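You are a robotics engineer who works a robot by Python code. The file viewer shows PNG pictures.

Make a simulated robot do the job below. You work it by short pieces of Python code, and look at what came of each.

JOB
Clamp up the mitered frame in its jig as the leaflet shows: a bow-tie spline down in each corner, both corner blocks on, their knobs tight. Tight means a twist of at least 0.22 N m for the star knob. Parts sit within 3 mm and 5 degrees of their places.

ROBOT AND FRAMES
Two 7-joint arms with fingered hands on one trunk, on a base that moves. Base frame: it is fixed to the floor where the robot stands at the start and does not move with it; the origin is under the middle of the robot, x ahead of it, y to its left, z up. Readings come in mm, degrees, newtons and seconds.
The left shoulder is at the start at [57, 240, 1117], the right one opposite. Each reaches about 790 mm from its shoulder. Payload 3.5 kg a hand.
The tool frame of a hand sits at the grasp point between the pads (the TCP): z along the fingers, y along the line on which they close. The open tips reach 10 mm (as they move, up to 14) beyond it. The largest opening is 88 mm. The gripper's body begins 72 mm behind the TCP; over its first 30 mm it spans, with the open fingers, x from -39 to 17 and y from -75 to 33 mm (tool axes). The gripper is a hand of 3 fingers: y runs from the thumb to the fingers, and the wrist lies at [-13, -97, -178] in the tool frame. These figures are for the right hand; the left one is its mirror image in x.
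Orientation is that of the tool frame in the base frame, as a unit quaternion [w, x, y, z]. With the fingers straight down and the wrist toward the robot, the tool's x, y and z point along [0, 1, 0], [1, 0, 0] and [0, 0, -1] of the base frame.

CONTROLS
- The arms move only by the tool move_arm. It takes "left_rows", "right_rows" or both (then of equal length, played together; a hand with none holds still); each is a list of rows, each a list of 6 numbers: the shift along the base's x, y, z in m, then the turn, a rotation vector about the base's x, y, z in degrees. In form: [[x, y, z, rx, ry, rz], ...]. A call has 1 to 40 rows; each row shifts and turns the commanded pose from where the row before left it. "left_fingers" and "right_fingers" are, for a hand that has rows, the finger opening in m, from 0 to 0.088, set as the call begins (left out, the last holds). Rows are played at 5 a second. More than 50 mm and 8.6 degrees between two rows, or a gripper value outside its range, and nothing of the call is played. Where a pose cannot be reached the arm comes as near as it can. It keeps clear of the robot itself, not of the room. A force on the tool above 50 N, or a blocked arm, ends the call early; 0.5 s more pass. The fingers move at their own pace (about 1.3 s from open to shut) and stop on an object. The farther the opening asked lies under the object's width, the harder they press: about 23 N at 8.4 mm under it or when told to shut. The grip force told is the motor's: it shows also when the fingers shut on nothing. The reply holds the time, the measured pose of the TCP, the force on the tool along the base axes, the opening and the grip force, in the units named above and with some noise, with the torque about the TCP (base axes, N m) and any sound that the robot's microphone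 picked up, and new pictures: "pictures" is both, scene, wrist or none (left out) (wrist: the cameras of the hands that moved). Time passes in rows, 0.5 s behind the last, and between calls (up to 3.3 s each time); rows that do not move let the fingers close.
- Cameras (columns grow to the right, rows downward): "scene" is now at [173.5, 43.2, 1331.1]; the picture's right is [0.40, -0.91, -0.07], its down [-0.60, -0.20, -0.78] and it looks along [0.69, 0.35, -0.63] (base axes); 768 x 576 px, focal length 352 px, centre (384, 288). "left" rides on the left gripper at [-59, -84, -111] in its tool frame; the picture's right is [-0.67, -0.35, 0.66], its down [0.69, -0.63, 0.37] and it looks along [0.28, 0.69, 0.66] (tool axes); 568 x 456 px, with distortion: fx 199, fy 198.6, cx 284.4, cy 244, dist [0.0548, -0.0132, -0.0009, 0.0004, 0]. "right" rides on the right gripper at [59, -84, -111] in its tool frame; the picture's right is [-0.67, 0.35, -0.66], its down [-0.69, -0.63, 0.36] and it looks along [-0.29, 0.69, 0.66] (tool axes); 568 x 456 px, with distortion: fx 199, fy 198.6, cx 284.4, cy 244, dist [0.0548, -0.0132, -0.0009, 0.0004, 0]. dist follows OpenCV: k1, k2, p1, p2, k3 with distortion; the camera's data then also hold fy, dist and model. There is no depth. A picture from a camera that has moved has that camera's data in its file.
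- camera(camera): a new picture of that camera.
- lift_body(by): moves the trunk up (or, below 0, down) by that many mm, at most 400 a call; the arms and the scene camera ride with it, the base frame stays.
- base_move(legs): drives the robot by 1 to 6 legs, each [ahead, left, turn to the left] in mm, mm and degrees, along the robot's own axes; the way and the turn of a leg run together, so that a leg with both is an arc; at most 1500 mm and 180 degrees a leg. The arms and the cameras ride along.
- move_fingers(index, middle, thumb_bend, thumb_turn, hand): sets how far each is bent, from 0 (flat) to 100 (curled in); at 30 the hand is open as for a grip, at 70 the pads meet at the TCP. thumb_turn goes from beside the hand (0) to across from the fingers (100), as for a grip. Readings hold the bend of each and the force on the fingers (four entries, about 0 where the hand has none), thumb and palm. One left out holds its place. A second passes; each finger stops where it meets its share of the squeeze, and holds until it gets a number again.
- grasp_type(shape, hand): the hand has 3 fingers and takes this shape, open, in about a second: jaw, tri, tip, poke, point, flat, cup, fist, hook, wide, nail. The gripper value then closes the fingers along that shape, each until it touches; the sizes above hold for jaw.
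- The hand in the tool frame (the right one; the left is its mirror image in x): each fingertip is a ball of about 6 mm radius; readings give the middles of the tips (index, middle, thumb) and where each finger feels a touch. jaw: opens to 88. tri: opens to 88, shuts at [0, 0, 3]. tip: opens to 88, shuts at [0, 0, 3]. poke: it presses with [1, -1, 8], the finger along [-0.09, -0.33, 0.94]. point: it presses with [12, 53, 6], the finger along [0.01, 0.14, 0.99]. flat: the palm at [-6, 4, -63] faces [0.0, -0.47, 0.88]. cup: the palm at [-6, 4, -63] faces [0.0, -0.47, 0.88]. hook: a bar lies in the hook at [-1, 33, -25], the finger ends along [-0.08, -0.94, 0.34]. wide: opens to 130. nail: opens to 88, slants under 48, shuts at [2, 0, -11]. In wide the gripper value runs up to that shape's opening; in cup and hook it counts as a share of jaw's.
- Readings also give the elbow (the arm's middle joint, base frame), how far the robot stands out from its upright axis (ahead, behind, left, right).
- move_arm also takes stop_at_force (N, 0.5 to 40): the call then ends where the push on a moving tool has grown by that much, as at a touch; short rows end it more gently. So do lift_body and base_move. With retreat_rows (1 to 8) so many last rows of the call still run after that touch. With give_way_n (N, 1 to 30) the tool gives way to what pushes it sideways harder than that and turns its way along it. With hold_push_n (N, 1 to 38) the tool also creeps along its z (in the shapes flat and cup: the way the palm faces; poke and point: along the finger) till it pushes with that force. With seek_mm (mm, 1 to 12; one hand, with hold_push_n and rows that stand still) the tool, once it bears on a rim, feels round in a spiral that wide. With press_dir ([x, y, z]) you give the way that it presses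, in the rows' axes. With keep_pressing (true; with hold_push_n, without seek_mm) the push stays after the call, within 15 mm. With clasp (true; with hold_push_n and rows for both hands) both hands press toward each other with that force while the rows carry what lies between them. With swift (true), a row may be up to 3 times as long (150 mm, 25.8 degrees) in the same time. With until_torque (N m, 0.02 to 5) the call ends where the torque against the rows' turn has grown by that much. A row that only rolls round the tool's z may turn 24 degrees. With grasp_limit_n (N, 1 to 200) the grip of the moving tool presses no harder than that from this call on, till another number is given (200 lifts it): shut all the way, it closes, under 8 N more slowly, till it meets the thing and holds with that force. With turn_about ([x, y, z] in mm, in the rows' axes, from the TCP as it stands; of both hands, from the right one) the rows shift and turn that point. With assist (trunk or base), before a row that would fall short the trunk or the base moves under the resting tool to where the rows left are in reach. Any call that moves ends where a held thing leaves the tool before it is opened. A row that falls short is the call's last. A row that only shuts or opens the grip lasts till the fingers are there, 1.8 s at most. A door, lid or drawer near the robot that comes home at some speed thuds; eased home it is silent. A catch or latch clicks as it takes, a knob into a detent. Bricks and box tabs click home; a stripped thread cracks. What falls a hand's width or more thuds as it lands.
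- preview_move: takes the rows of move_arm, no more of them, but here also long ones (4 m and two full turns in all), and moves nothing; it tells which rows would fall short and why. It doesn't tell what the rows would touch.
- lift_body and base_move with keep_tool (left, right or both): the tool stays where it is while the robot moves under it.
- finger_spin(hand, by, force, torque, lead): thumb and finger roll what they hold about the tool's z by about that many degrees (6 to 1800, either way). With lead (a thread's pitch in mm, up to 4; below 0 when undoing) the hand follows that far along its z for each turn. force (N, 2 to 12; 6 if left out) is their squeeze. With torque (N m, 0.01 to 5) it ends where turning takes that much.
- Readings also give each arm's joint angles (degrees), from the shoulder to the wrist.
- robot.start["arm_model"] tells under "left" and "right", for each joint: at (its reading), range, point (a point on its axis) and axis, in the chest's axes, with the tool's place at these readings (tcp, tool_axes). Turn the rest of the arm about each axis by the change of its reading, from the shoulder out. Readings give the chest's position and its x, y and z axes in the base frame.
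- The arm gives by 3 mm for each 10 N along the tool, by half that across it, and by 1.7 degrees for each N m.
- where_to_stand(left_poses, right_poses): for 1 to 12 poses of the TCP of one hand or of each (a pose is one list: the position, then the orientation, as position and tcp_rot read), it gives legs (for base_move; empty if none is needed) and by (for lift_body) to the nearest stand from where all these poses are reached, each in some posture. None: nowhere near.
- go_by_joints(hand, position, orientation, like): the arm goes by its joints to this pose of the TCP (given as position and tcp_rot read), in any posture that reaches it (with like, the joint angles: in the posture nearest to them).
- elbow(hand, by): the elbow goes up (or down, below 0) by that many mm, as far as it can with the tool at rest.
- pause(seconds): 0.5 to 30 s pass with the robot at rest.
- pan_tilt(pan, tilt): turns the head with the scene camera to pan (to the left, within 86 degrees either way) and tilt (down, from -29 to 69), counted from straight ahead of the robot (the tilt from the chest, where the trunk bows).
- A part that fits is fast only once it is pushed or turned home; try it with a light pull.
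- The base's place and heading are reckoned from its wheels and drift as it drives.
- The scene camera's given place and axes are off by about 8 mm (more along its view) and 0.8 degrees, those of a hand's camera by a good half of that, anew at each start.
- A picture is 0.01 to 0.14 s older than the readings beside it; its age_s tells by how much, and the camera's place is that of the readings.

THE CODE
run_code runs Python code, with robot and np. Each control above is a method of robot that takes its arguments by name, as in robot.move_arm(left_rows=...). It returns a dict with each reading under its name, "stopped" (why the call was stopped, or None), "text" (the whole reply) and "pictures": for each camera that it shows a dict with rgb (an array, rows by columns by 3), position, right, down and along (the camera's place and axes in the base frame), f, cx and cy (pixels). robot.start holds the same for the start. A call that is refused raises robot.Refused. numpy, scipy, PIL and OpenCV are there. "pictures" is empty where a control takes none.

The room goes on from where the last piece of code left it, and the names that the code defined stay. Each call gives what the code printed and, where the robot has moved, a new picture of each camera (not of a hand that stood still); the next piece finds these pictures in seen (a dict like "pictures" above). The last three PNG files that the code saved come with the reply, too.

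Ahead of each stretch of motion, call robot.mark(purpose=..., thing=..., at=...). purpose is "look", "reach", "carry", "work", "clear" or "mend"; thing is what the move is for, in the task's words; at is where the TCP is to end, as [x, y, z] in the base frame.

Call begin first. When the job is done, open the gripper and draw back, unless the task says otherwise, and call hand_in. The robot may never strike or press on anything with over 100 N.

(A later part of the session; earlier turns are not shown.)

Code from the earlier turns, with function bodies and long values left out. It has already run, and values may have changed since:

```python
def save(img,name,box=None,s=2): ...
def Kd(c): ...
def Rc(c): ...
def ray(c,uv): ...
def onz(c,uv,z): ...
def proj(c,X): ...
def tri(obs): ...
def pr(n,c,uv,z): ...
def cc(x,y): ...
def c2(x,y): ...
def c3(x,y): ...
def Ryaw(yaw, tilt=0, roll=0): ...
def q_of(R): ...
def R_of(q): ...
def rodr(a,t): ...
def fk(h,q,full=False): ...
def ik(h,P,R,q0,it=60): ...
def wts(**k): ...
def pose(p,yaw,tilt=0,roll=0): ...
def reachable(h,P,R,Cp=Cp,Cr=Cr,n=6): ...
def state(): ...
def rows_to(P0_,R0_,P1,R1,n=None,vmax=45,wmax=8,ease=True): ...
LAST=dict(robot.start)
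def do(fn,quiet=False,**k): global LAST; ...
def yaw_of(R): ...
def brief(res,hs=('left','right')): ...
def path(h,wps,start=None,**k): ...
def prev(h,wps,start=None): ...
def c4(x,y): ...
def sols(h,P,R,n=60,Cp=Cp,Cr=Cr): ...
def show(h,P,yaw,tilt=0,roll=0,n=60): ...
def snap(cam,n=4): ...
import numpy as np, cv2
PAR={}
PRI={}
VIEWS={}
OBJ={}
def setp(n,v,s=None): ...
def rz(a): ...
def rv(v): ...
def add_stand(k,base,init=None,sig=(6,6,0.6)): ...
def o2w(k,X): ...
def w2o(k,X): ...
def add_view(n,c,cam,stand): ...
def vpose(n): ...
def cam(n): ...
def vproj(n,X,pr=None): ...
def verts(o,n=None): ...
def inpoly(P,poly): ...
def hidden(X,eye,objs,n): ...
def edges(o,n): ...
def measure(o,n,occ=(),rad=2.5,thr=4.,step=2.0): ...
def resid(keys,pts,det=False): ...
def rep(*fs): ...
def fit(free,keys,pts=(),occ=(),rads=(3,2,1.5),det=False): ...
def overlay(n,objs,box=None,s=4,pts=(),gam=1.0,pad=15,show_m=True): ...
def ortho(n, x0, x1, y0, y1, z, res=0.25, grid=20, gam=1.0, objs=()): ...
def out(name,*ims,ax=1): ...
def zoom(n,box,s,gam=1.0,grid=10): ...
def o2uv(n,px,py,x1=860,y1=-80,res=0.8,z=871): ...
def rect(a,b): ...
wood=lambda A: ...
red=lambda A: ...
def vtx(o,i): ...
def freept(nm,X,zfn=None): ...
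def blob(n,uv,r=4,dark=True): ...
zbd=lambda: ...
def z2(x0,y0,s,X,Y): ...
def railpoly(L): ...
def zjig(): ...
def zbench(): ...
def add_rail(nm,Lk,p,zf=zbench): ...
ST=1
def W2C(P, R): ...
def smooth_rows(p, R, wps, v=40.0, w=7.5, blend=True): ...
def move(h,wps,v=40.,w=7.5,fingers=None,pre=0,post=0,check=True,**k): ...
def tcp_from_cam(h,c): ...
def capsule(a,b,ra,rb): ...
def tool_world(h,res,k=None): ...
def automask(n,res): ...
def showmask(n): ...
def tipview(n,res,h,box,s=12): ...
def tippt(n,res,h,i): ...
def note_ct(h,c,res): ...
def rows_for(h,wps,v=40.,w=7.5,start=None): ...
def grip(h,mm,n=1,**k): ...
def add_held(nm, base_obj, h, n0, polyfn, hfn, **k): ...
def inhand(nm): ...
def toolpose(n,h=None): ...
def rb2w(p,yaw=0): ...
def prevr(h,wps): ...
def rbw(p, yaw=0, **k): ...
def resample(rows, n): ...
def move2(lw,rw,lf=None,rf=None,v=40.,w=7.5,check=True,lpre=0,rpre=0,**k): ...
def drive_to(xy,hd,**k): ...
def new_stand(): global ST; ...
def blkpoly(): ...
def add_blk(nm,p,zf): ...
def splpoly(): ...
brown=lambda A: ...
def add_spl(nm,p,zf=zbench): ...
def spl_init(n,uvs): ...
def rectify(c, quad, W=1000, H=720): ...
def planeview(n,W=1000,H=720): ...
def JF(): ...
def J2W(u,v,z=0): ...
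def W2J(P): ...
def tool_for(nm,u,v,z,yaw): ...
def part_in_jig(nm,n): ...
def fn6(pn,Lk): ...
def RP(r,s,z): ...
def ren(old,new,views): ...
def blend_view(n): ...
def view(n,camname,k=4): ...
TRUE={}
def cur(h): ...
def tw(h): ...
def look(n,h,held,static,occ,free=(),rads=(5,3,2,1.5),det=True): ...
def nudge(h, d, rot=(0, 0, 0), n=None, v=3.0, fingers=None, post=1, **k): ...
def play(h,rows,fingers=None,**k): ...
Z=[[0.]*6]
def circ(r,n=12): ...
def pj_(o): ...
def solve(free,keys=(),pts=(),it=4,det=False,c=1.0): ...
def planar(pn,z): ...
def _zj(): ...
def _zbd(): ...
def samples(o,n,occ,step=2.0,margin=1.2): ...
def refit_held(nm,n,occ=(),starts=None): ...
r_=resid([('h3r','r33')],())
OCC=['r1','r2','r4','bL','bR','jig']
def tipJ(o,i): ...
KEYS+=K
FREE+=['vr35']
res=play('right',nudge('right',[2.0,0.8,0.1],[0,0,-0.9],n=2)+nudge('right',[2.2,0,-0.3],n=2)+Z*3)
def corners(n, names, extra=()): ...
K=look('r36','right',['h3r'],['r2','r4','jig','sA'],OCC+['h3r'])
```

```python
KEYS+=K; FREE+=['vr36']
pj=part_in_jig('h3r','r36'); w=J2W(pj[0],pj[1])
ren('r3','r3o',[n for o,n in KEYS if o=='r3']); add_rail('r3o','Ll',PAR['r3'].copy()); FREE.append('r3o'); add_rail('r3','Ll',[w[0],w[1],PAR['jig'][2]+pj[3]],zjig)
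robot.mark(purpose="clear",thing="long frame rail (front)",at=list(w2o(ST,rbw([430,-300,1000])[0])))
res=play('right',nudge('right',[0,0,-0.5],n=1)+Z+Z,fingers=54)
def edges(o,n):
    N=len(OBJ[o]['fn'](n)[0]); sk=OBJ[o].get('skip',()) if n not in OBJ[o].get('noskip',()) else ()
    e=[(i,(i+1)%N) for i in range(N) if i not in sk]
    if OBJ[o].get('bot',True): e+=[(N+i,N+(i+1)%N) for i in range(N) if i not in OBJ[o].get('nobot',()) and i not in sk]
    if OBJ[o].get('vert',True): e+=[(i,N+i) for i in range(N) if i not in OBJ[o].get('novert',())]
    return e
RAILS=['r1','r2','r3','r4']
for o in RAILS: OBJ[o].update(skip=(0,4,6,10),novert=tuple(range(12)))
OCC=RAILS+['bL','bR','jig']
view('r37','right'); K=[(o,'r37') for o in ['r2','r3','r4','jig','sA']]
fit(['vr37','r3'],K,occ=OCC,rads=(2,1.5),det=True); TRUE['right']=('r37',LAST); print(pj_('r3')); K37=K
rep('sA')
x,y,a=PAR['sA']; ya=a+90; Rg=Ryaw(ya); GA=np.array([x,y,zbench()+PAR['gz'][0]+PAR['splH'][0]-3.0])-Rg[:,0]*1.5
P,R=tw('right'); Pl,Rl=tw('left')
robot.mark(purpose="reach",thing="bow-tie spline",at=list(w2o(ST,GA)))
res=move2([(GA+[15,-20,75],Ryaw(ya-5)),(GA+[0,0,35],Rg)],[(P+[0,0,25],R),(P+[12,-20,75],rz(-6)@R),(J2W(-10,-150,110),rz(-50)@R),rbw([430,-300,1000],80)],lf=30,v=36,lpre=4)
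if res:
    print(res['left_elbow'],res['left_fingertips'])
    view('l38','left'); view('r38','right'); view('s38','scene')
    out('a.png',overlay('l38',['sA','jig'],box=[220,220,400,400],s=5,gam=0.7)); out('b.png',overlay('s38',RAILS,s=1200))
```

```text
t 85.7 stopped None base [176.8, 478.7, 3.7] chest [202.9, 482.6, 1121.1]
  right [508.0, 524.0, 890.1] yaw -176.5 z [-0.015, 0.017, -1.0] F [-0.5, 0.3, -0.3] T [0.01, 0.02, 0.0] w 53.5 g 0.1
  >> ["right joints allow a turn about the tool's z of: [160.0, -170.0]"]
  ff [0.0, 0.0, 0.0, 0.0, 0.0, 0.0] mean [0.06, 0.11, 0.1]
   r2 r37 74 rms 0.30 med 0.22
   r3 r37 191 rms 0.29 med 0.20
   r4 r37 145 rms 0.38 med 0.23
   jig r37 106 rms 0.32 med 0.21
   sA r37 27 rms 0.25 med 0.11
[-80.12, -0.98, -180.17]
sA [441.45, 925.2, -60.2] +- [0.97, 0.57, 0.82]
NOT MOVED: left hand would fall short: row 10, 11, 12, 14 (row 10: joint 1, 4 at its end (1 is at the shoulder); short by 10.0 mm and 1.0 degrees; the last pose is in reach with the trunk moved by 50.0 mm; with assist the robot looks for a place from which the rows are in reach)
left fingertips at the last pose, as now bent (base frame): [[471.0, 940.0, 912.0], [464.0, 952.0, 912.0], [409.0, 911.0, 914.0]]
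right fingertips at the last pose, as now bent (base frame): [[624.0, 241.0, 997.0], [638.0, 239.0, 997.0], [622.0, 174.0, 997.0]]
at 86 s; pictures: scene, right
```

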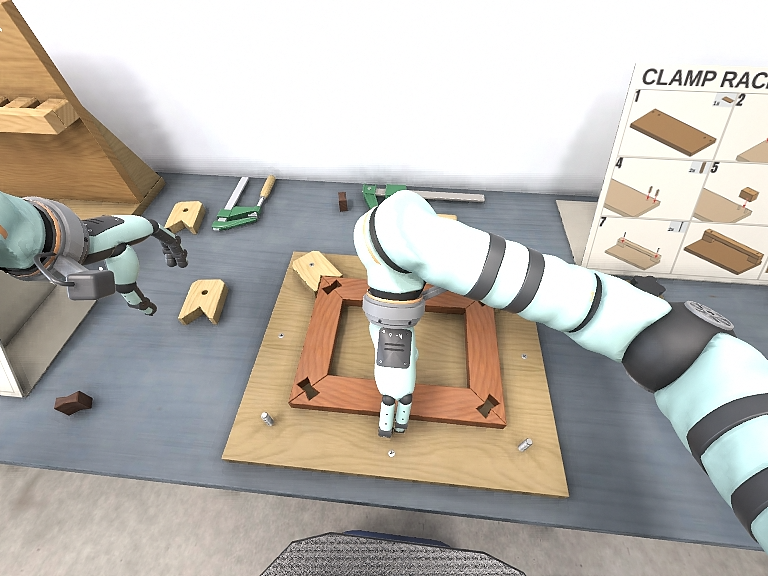

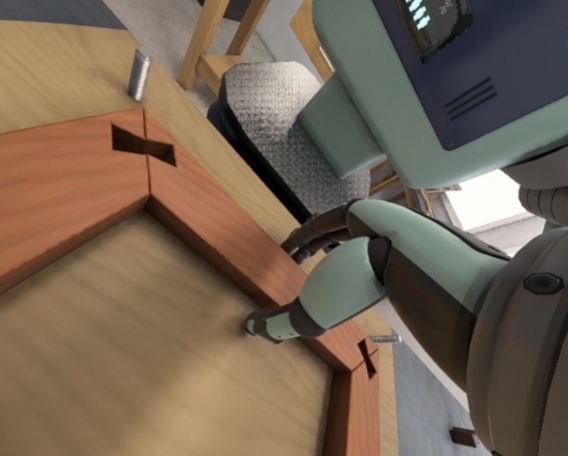

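```python
KEYS+=K37; FREE+=['vr37','r3']
view('s37','scene')
out('a.png',zoom('s37',[240,510,560,576],4.5,grid=20),zoom('r37',[190,40,390,240],4.5,grid=20,gam=0.7),ax=0)
b=o2w(ST,[176.8,478.7,0]); hd=3.7+PAR['st2'][2]
for z in (860,875,890):
    print(z,[np.round(rz(-hd)@(onz(cam('s37'),uv,z)-b))[:2].tolist() for uv in [(262,575),(292,542),(331,533),(485,552),(523,574)]],[np.round(rz(-hd)@(onz(cam('r37'),uv,z)-b))[:2].tolist() for uv in [(232,68),(222,88),(228,112),(250,143),(280,185),(300,66)]])
print('edge',[np.round(rz(-hd)@(onz(cam('s37'),uv,zbench())-b))[:2].tolist() for uv in [(0,463),(200,486),(400,508),(600,531),(767,550)]])
```

```text
860 [[150.0, 143.0], [179.0, 120.0], [191.0, 81.0], [192.0, -81.0], [179.0, -118.0]] [[112.0, -155.0], [166.0, -133.0], [189.0, -108.0], [194.0, -70.0], [203.0, -13.0], [-190.0, -151.0]]
875 [[151.0, 139.0], [179.0, 117.0], [191.0, 79.0], [192.0, -78.0], [178.0, -113.0]] [[146.0, -142.0], [194.0, -122.0], [214.0, -100.0], [219.0, -66.0], [227.0, -16.0], [-123.0, -138.0]]
890 [[151.0, 135.0], [179.0, 114.0], [190.0, 77.0], [191.0, -74.0], [178.0, -109.0]] [[180.0, -128.0], [222.0, -111.0], [240.0, -92.0], [244.0, -62.0], [251.0, -18.0], [-55.0, -125.0]]
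edge [[217.0, 488.0], [219.0, 240.0], [222.0, 10.0], [224.0, -205.0], [225.0, -373.0]]
at 86 s; pictures: a.png
```

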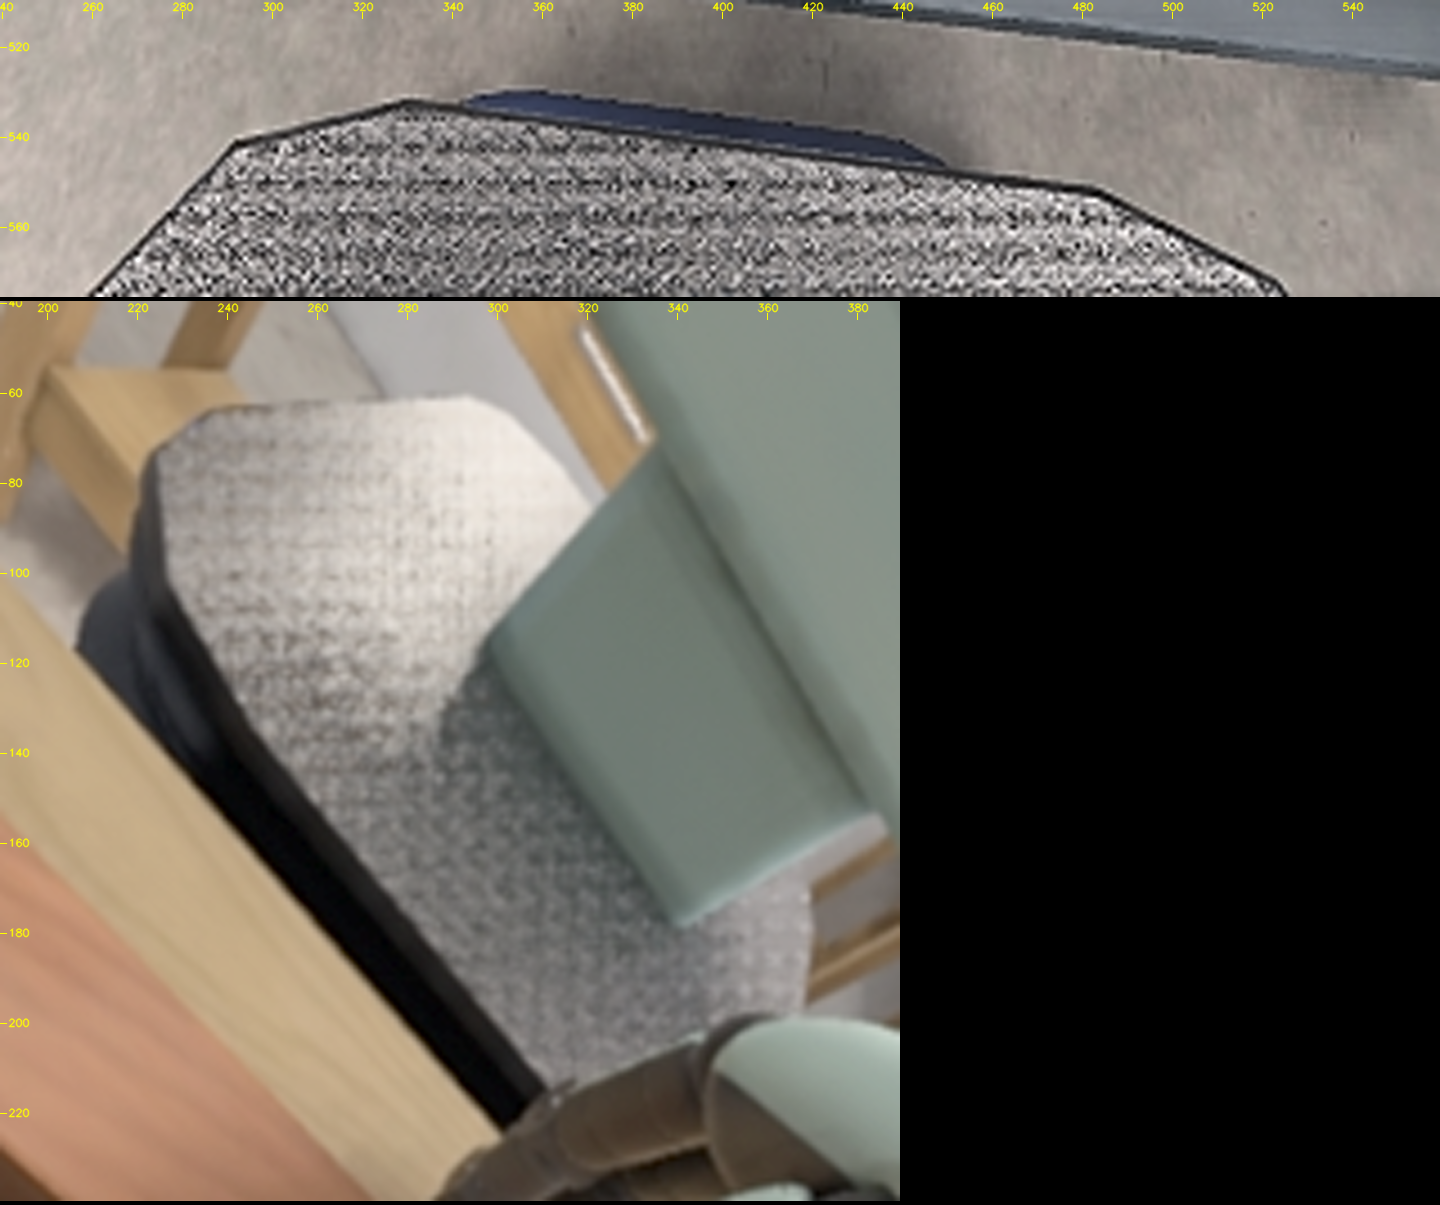

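```python
def as_if(stand,P,R):
    # a world pose as seen from a planned stand, put into the present stand
    bx,by,bh=LAST['robot x, y, heading']; Rb=rz(bh+PAR['st%s'%ST][2]-stand[2])
    return o2w(ST,[bx,by,0])+Rb@(np.array(P,float)-[stand[0],stand[1],0]),Rb@R
def prev_at(stand,h,wps,v=150,w=25):
    rows=rows_for(h,[as_if(stand,*x) for x in wps],v=v,w=w); return robot.preview_move(**{h+'_rows':rows})['text'].split('\n')[0]
ZS=lambda: zbench()+PAR['gz'][0]+PAR['splH'][0]
x,y,a=PAR['sC']; C=np.array([x,y,ZS()-3])
for stand in [(152,545,-24),(152,545,-20),(152,600,-24)]:
    print(stand,prev_at(stand,'left',[(C+[0,0,50],Ryaw(a-90)),(C,Ryaw(a-90)),(C+[0,0,60],Ryaw(a-90)),(J2W(80,-110,70),Ryaw(-41.2)),(J2W(80,-110,24),Ryaw(-41.2))]))
P,R=tw('right')
robot.mark(purpose="clear",thing="long frame rail (front)",at=list(w2o(ST,rbw([470,-300,1000])[0])))
res=move('right',[(P+[0,0,25],R),(P+[12,-20,75],rz(-6)@R),(J2W(-10,-150,110),rz(-60)@R),rbw([470,-300,1000],45)],v=40,w=8)
view('r38','right'); view('s38','scene'); view('l38','left')
K=[(o,n) for n in ('s38','r38','l38') for o in RAILS+['bL','bR','jig']]
fit(['vr38','vs38','vl38']+RAILS,K,occ=OCC,rads=(2.5,1.5),det=True); print([pj_(o) for o in RAILS]); corners(None,['r1','r2','r4','r3'])
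out('b.png',zoom('s38',[280,260,520,440],5,grid=0))
```

```text
(152, 545, -24) left hand would fall short: row 6, 7 (row 6: the arm would meet the other arm; short by 4.0 mm and 0.0 degrees; the last pose is in reach with the trunk moved by -50.0 mm; with assist the robot looks for a place from which the rows are in reach)
(152, 545, -20) left hand would fall short: row 6, 7 (row 6: the arm would meet the other arm; short by 30.0 mm and 3.0 degrees; the last pose is in reach with the trunk moved by 50.0 mm; with assist the robot looks for a place from which the rows are in reach)
(152, 600, -24) left hand would fall short: row 6, 7 (row 6: the arm would meet the other arm; short by 47.0 mm and 4.0 degrees; the last pose is in reach with the trunk moved by 50.0 mm; with assist the robot looks for a place from which the rows are in reach)
t 90.9 stopped None base [176.8, 478.7, 3.7] chest [201.4, 480.2, 1120.3]
  right [666.6, 211.7, 999.6] yaw 48.8 z [-0.002, -0.006, -1.0] F [-0.7, 0.2, 0.5] T [0.03, -0.02, 0.02] w 53.5 g 0.0
  >> ["right joints allow a turn about the tool's z of: [100.0, -60.0]"]
   r1 s38 195 rms 0.34 med 0.17
   r2 s38 151 rms 0.38 med 0.20
   r3 s38 204 rms 0.37 med 0.20
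   r4 s38 154 rms 0.31 med 0.20
   bL s38 77 rms 0.35 med 0.15
   bR s38 82 rms 0.31 med 0.13
   jig s38 296 rms 0.25 med 0.13
   r1 r38 150 rms 0.30 med 0.14
   r2 r38 95 rms 0.36 med 0.14
   r3 r38 74 rms 0.66 med 0.24
   r4 r38 198 rms 0.21 med 0.11
   bL r38 57 rms 0.52 med 0.15
   bR r38 99 rms 0.40 med 0.22
   jig r38 151 rms 0.20 med 0.09
   r1 l38 145 rms 0.30 med 0.11
   r2 l38 127 rms 0.46 med 0.21
   bL l38 127 rms 0.61 med 0.20
   jig l38 114 rms 0.52 med 0.13
[[80.55, -0.45, 0.02], [0.4, 109.49, 90.14], [-80.2, -0.79, -180.1], [0.34, -110.4, -90.0]]
FL {'shear': 0.04, 'gap': 0.16, 'ang': 0.12, 'c': [80.39, 109.59, 18.21]}
NL {'shear': -0.28, 'gap': 0.32, 'ang': -0.25, 'c': [-79.73, 109.22, 18.21]}
NR {'shear': 0.84, 'gap': 0.23, 'ang': 0.11, 'c': [-79.96, -110.56, 18.21]}
FR {'shear': -0.26, 'gap': 0.12, 'ang': 0.01, 'c': [80.4, -110.39, 18.21]}
at 91 s; pictures: scene, right, b.png
```

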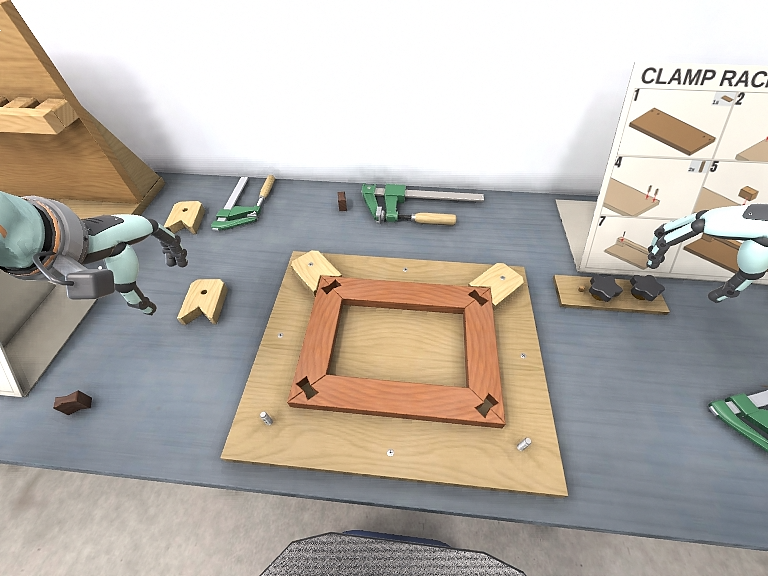

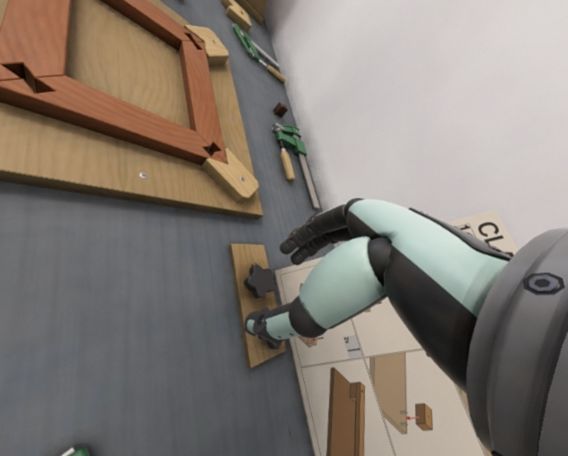

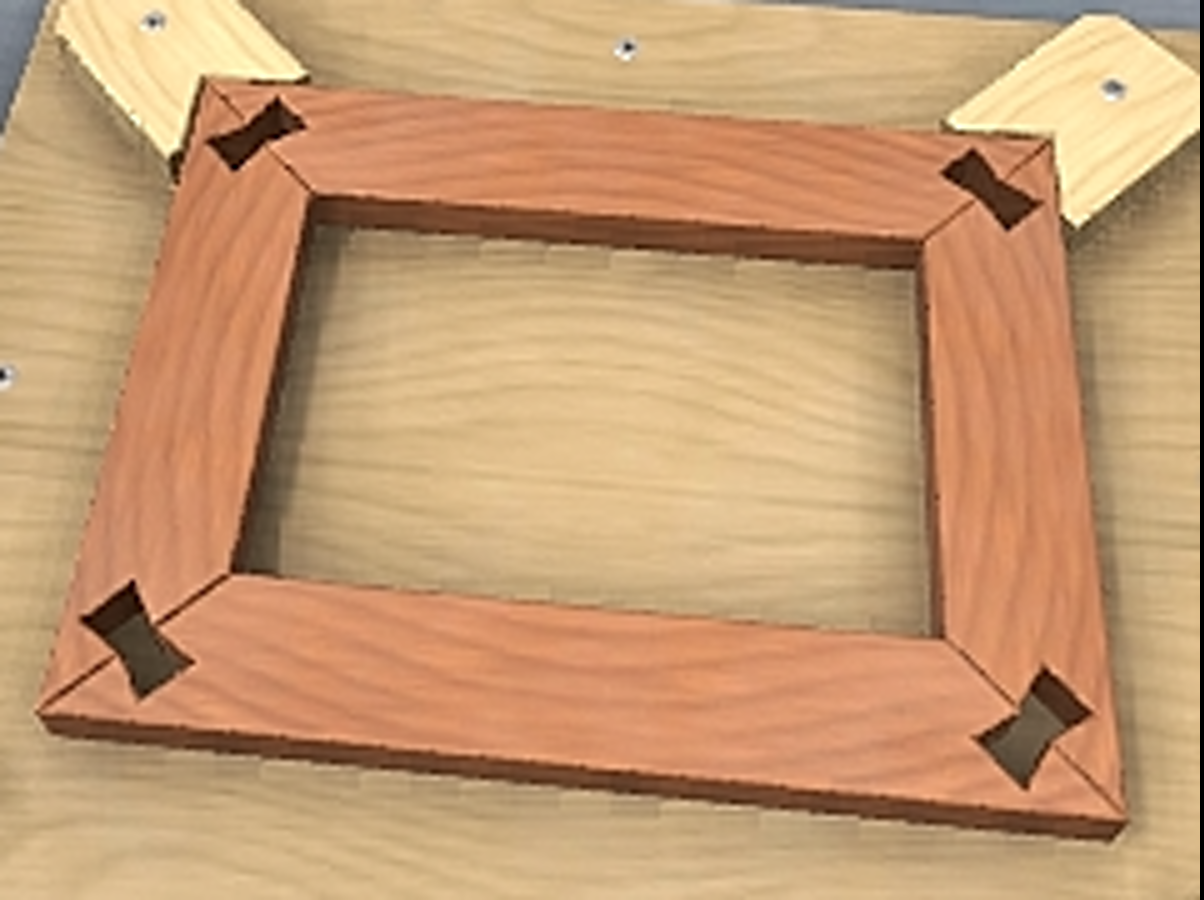

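```python
KEYS+=K; FREE+=['vr38','vs38','vl38']
stand=(152,545,-24)
t=prev_at(stand,'left',[(C+[0,0,50],Ryaw(a-90)),(C,Ryaw(a-90)),(C+[0,0,60],Ryaw(a-90)),(J2W(80,-110,70),Ryaw(-41.2)),(J2W(80,-110,24),Ryaw(-41.2))]); print(t)
if 'every' in t:
    robot.mark(purpose="reach",thing="bow-tie spline",at=list(w2o(ST,C)))
    drive_to(stand[:2],stand[2])
    res=do('pan_tilt',quiet=True,pan=28,tilt=40); print(res['head pan, tilt'])
    view('s39','scene'); view('l39','left'); view('r39','right')
    out('a.png',overlay('s39',['jig','bR','sC'],box=[0,0,768,576],s=1.6),overlay('l39',['jig','bR','r1'],box=[0,0,568,456],s=1))
```

```text
every row is in reach
leg [-36.6  65. ] -27.277163138906324
t 92.8 stopped None base [152.3, 548.8, -23.9] chest [175.4, 539.0, 1120.0]
  left [639.6, 662.3, 1002.3] yaw -23.9 z [-0.002, -0.001, -1.0] F [-0.3, -0.4, -0.5] T [-0.01, -0.03, 0.02] w 55.8 g 0.1
  right [462.4, 85.0, 1000.5] yaw 21.3 z [-0.005, -0.007, -1.0] F [0.4, -0.3, -0.7] T [0.02, -0.01, -0.02] w 53.5 g 0.1
[28.0, 40.1]
at 94 s; pictures: scene, right, left, a.png
```

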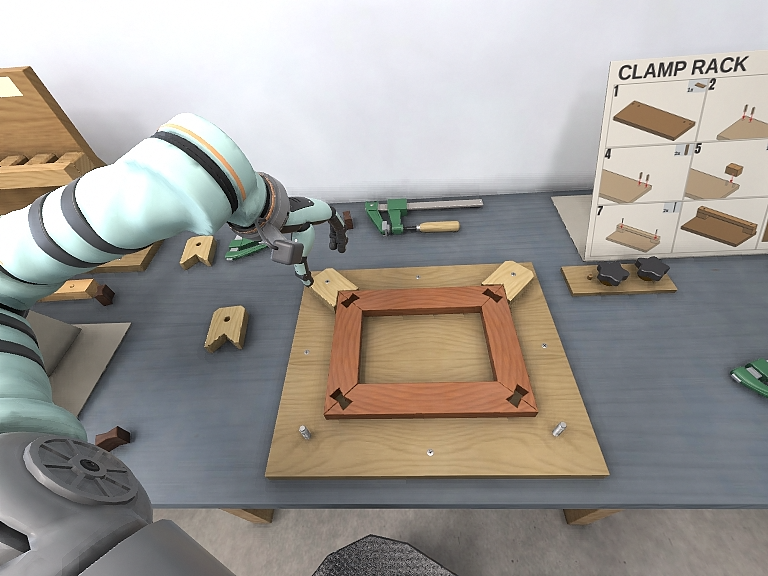

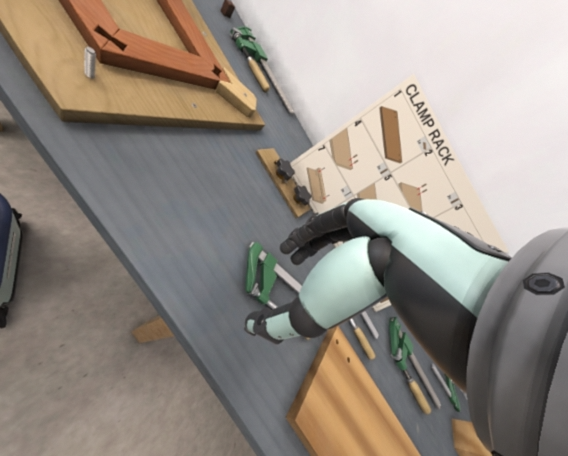

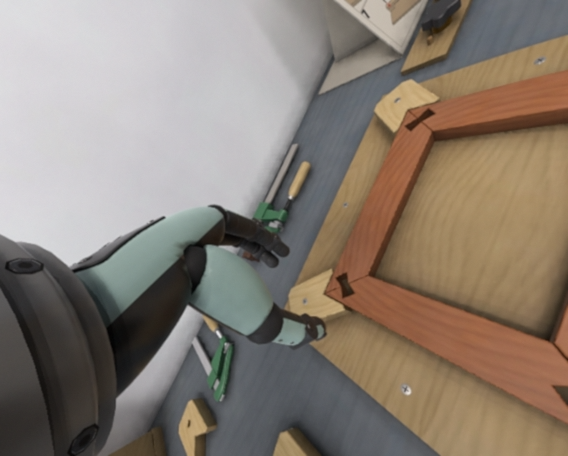

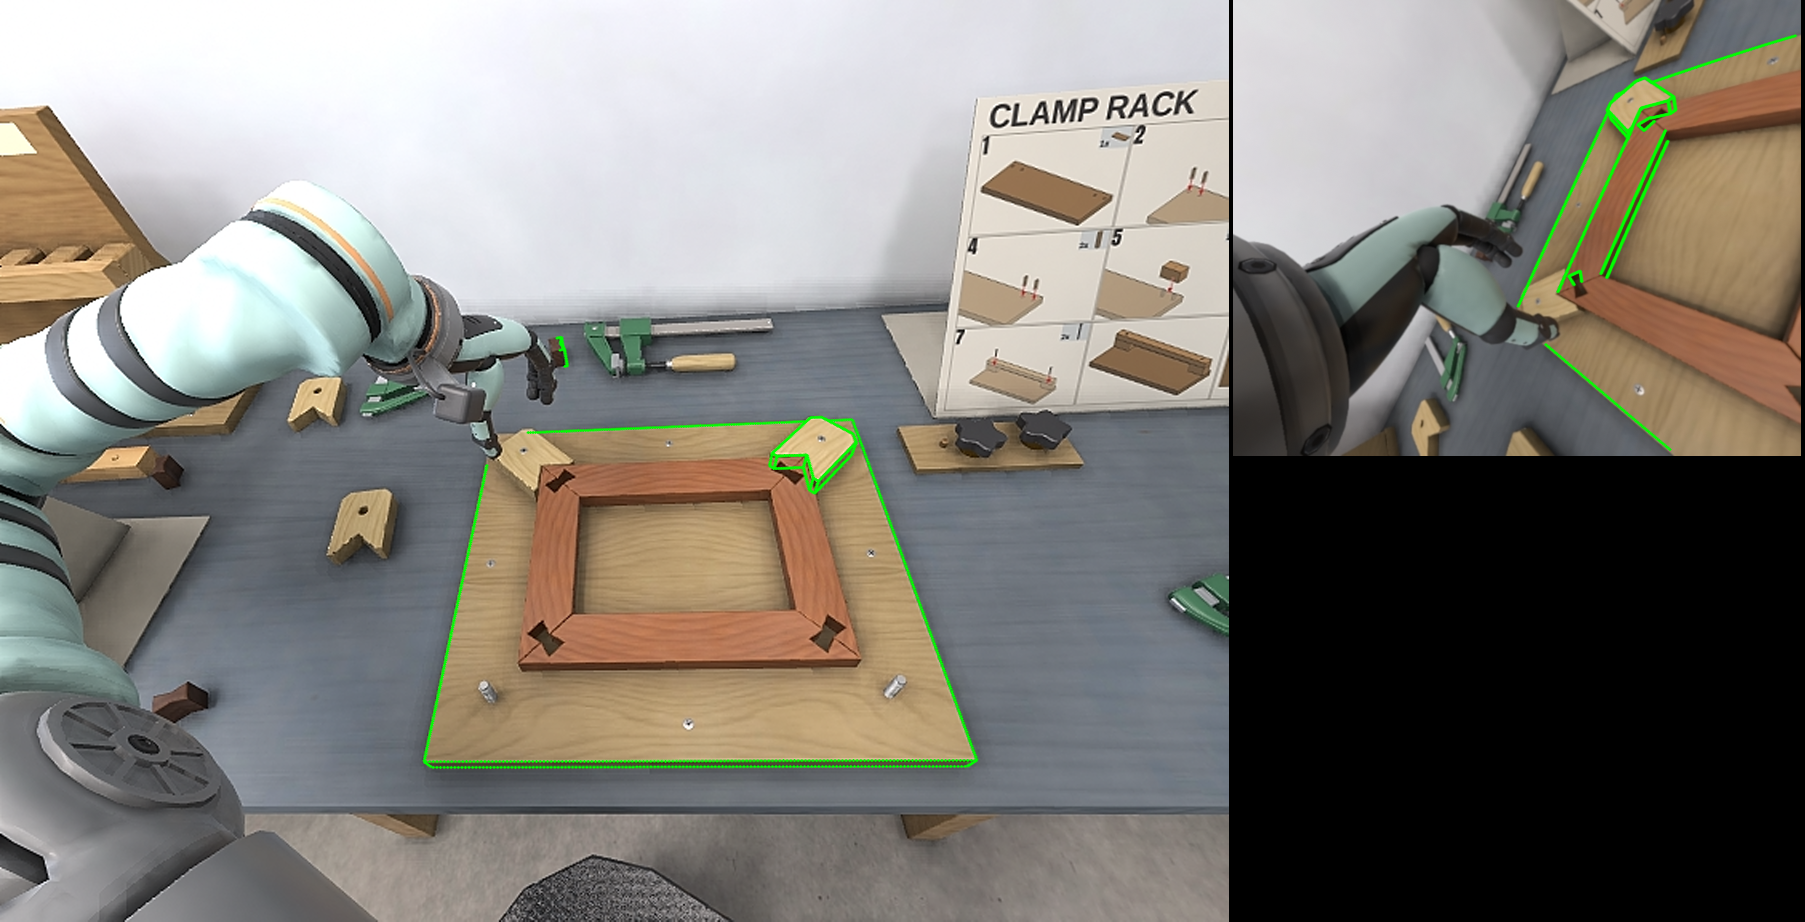

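```python
K=[(o,n) for n in ('s39','l39','r39') for o in RAILS+['bL','bR','jig']]+[('bA','s39'),('bB','s39'),('bB','l39'),('sA','s39')]
fit(['st3'],K,occ=OCC,rads=(3,2)); fit(['st3','vs39','vl39','vr39']+RAILS,K,occ=OCC,rads=(1.5,)); rep('st3','vs39','vl39','vr39'); print([pj_(o) for o in RAILS]); corners(None,['r1','r2','r4','r3'])
KEYS+=K; FREE+=['st3','vs39','vl39','vr39']; TRUE['left']=('l39',LAST)
rep('sC'); x,y,a=PAR['sC']; Rg=Ryaw(a-90); GC=np.array([x,y,ZS()-3])-Rg[:,0]*1.5
res=move('left',[(GC+[-35,0,70],Ryaw(a-80)),(GC+[0,0,32],Rg)],v=38,fingers=28)
print(res['left_fingertips'],res['left_joint angles'])
view('l40','left'); view('s40','scene')
out('a.png',overlay('l40',['sC','jig','bL','r1'],box=[0,0,568,456],s=2,gam=0.8)); out('b.png',zoom('l40',[250,220,370,340],8,gam=0.6))
```

```text
st3 [-0.11, -3.55, -0.56] +- [0.33, 0.42, 0.04]
vs39 [-0.12, -0.08, -0.12, 0.0, 0.0, -0.01] +- [0.33, 0.29, 0.22, 0.03, 0.03, 0.04]
vl39 [0.41, 0.16, 0.31, 0.05, -0.04, -0.03] +- [0.29, 0.35, 0.27, 0.04, 0.04, 0.03]
vr39 [0.18, 0.11, 0.06, -0.03, 0.1, -0.04] +- [0.45, 0.38, 0.41, 0.04, 0.06, 0.05]
[[80.34, -0.39, -0.02], [0.55, 109.58, 90.13], [-80.38, -0.93, -180.03], [0.13, -110.48, -90.0]]
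FL {'shear': -0.18, 'gap': -0.03, 'ang': 0.15, 'c': [80.4, 109.65, 18.21]}
NL {'shear': -0.42, 'gap': 0.83, 'ang': -0.16, 'c': [-79.81, 109.21, 18.21]}
NR {'shear': 0.77, 'gap': 0.07, 'ang': 0.03, 'c': [-80.09, -110.67, 18.21]}
FR {'shear': -0.1, 'gap': 0.16, 'ang': -0.02, 'c': [80.15, -110.4, 18.21]}
sC [886.0, 678.91, 17.05] +- [0.84, 0.66, 0.52]
t 96.9 stopped None base [152.3, 548.7, -23.9] chest [175.9, 538.5, 1120.7]
  left [883.6, 688.4, 913.2] yaw -72.2 z [-0.001, 0.004, -1.0] F [0.1, -0.2, -0.7] T [-0.02, -0.03, 0.02] w 26.3 g 0.0
  >> ["left joints allow a turn about the tool's z of: [20.0, -170.0]"]
[[-4.6, 20.0, 3.8], [8.9, 19.4, 4.5], [0.2, -19.6, 3.2]] [55.5, 50.6, 0.5, 56.1, 105.9, -108.1, -19.3]
at 97 s; pictures: scene, left, a.png, b.png
```

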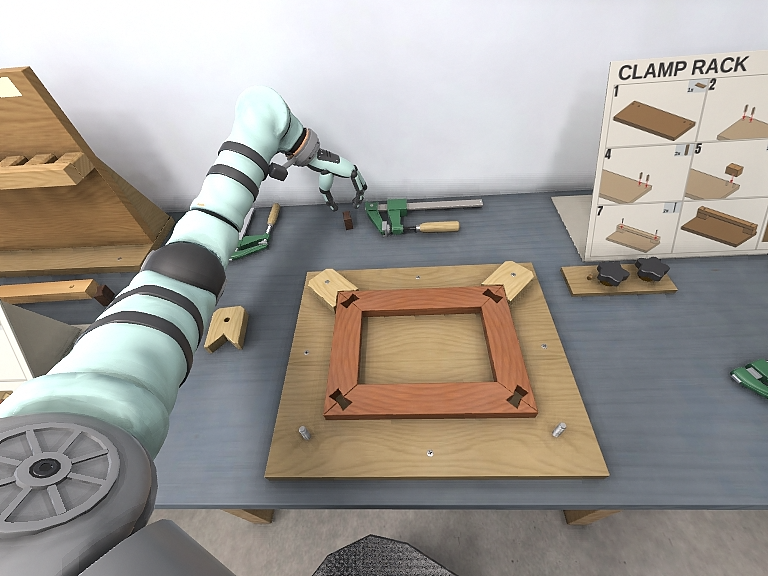

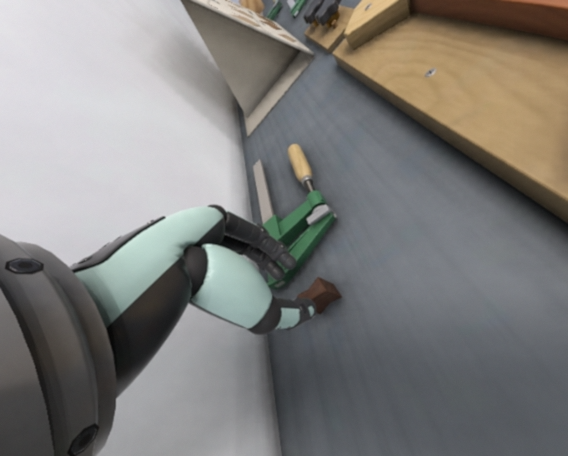

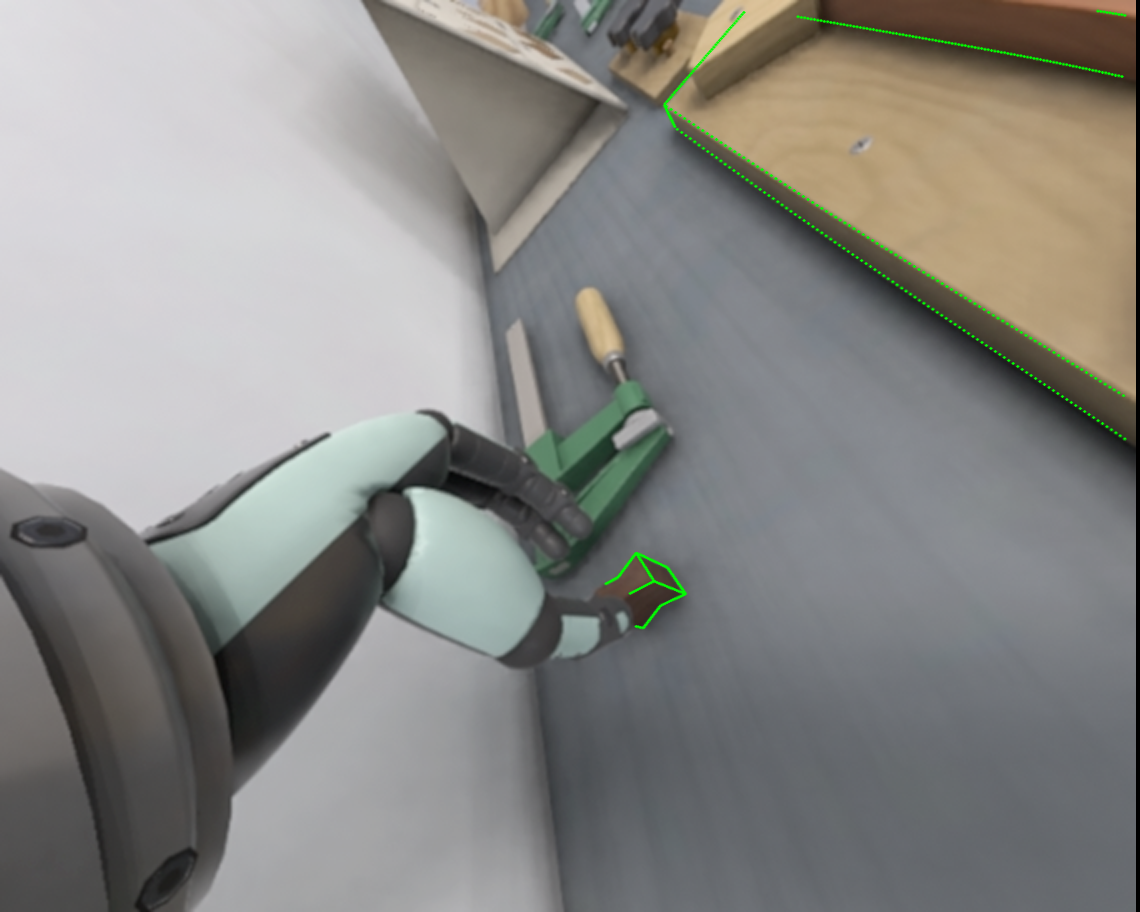

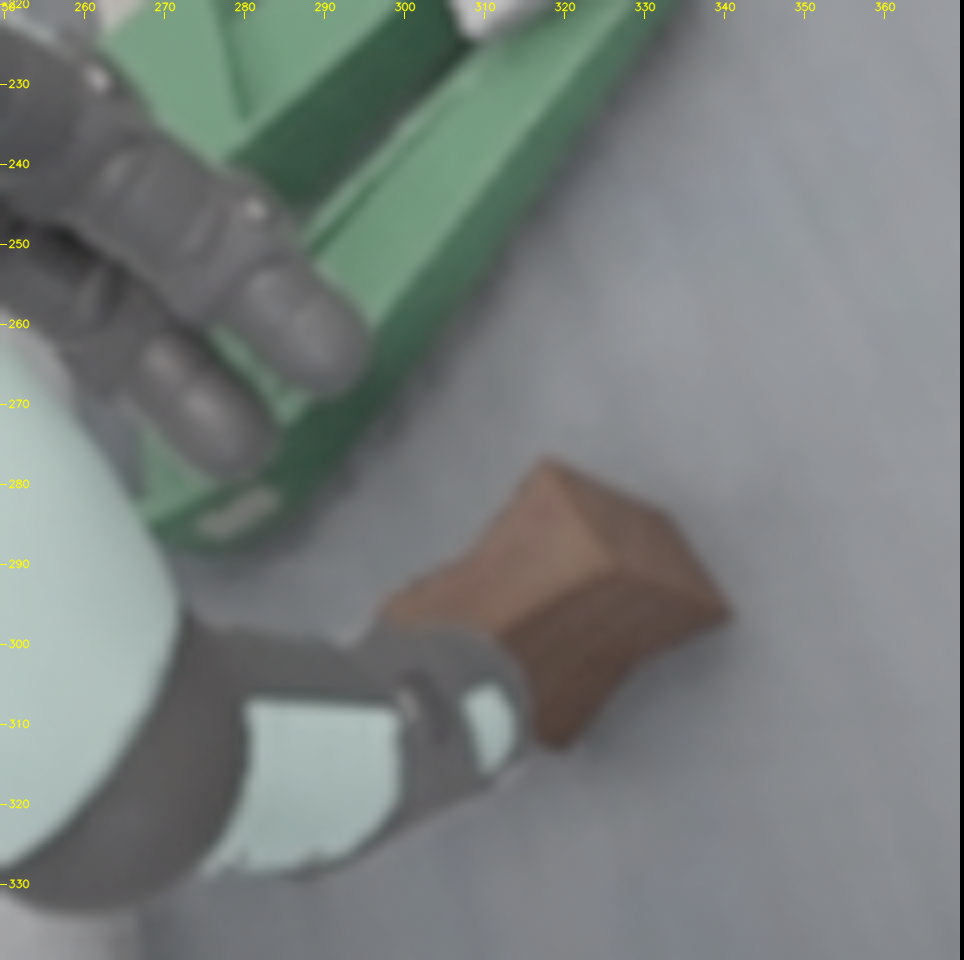

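```python
P,R=toolpose('l40'); print(vproj('l40',np.array(LAST['left_fingertips'])@R.T+P))
def tightmask(n):
    v=VIEWS[n]; h=v['cam']; res=v['res']; P,R=toolpose(n); u=vproj(n,np.array(res[h+'_fingertips'])[:3]@R.T+P); s=1 if h=='left' else -1
    f=(lambda p:np.array(p,float)) if h=='left' else (lambda p:np.array([569.-p[0],p[1]-3]))
    o=lambda a,b:u[2]+[s*a,b]
    M=[[f(p) for p in [(273,295),(266,275),(250,257),(224,243),(221,202),(189,200),(69,253),(1,230),(1,456),(99,456),(107,403),(169,350),(187,307),(259,336),(276,331)]],
       [f((268,296)),o(-8,-8),o(2,-9.5),o(9,-6),o(12.5,1),o(12.5,10),o(0,18),f((288,331)),f((268,333))]]
    for i in (0,1): M.append(capsule(f((250,232+12*i)),u[i],12,7.5))
    v['mask']=M+[m for m in v['mask'][7:]]
tightmask('l40')
K=[('sC','l40'),('jig','l40'),('r1','l40'),('bR','l40'),('sC','s40'),('jig','s40')]
fit(['vl40','vs40','sC'],K+[k for k in KEYS if k[0]=='sC'],occ=OCC,rads=(2,1.5),det=False); resid(K,(),True); rep('vl40','sC'); TRUE['left']=('l40',LAST)
KEYS+=K; FREE+=['vl40','vs40']
out('a.png',cv2.resize(showmask('l40')[220:340,250:370],None,fx=5,fy=5),overlay('l40',['sC'],box=[250,220,370,340],s=5,gam=0.6))
x,y,a=PAR['sC']; Rg=Ryaw(a-90); GC=np.array([x,y,ZS()-3])-Rg[:,0]*1.5
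res=move('left',[(GC,Rg)],v=16)
res=grip('left',0,grasp_limit_n=7); print(res.get('left_touch'))
view('l41','left'); tightmask('l41')
add_held('hC','sC','left','l41',splpoly,lambda:PAR['splH'][0],wbot=1.0)
fit(['hC'],[('hC','l41')],rads=(3,2,1.5),det=True); rep('hC'); print(inhand('hC')[1])
out('b.png',overlay('l41',['hC'],box=[260,235,350,325],s=8,gam=0.6),zoom('l41',[260,235,350,325],8,gam=0.6))
```

```text
[[287.3 261.3]
 [277.2 272.8]
 [303.3 306.1]]
   sC l40 56 rms 0.33 med 0.11
   jig l40 87 rms 0.29 med 0.18
   r1 l40 19 rms 0.53 med 0.24
   bR l40 82 rms 0.34 med 0.27
   sC s40 25 rms 0.40 med 0.29
   jig s40 296 rms 0.21 med 0.13
vl40 [0.2, 0.71, 0.29, 0.24, -0.05, -0.11] +- [0.26, 0.15, 0.25, 0.03, 0.07, 0.04]
sC [886.12, 678.86, 17.44] +- [0.16, 0.08, 0.23]
t 97.9 stopped None base [152.3, 548.7, -23.9] chest [175.8, 538.6, 1120.7]
  left [882.2, 690.8, 882.9] yaw -72.2 z [-0.001, 0.004, -1.0] F [0.3, -0.6, 0.9] T [-0.03, -0.01, 0.0] w 26.3 g 0.2
  >> ["left joints allow a turn about the tool's z of: [20.0, -170.0]"]
t 99.2 stopped None base [152.3, 548.7, -23.9] chest [175.9, 538.6, 1120.7]
  left [882.3, 690.6, 883.1] yaw -72.2 z [-0.001, 0.004, -1.0] F [0.5, -0.1, -0.1] T [0.02, 0.02, -0.03] w 7.5 g 6.7
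  >> ["left joints allow a turn about the tool's z of: [20.0, -170.0]"]
  tips [[-5.0, 7.8, 3.9], [9.6, 9.1, 3.3], [-0.2, -11.5, 2.0]] [4.3, 1.5, 0.0, 0.0, 6.0, 0.0]
[[-6.4, 4.9, 4.3], [9.8, 4.3, 2.9], [-1.0, -6.8, 2.2]]
   hC l41 39 rms 0.37 med 0.08
hC [-0.16, 2.47, -0.3, 2.28, -0.11, 0.63] +- [0.68, 1.15, 1.97, 0.99, 0.77, 1.08]
[ 2.  -1.2 24.8]
at 99 s; pictures: scene, left, a.png, b.png
```

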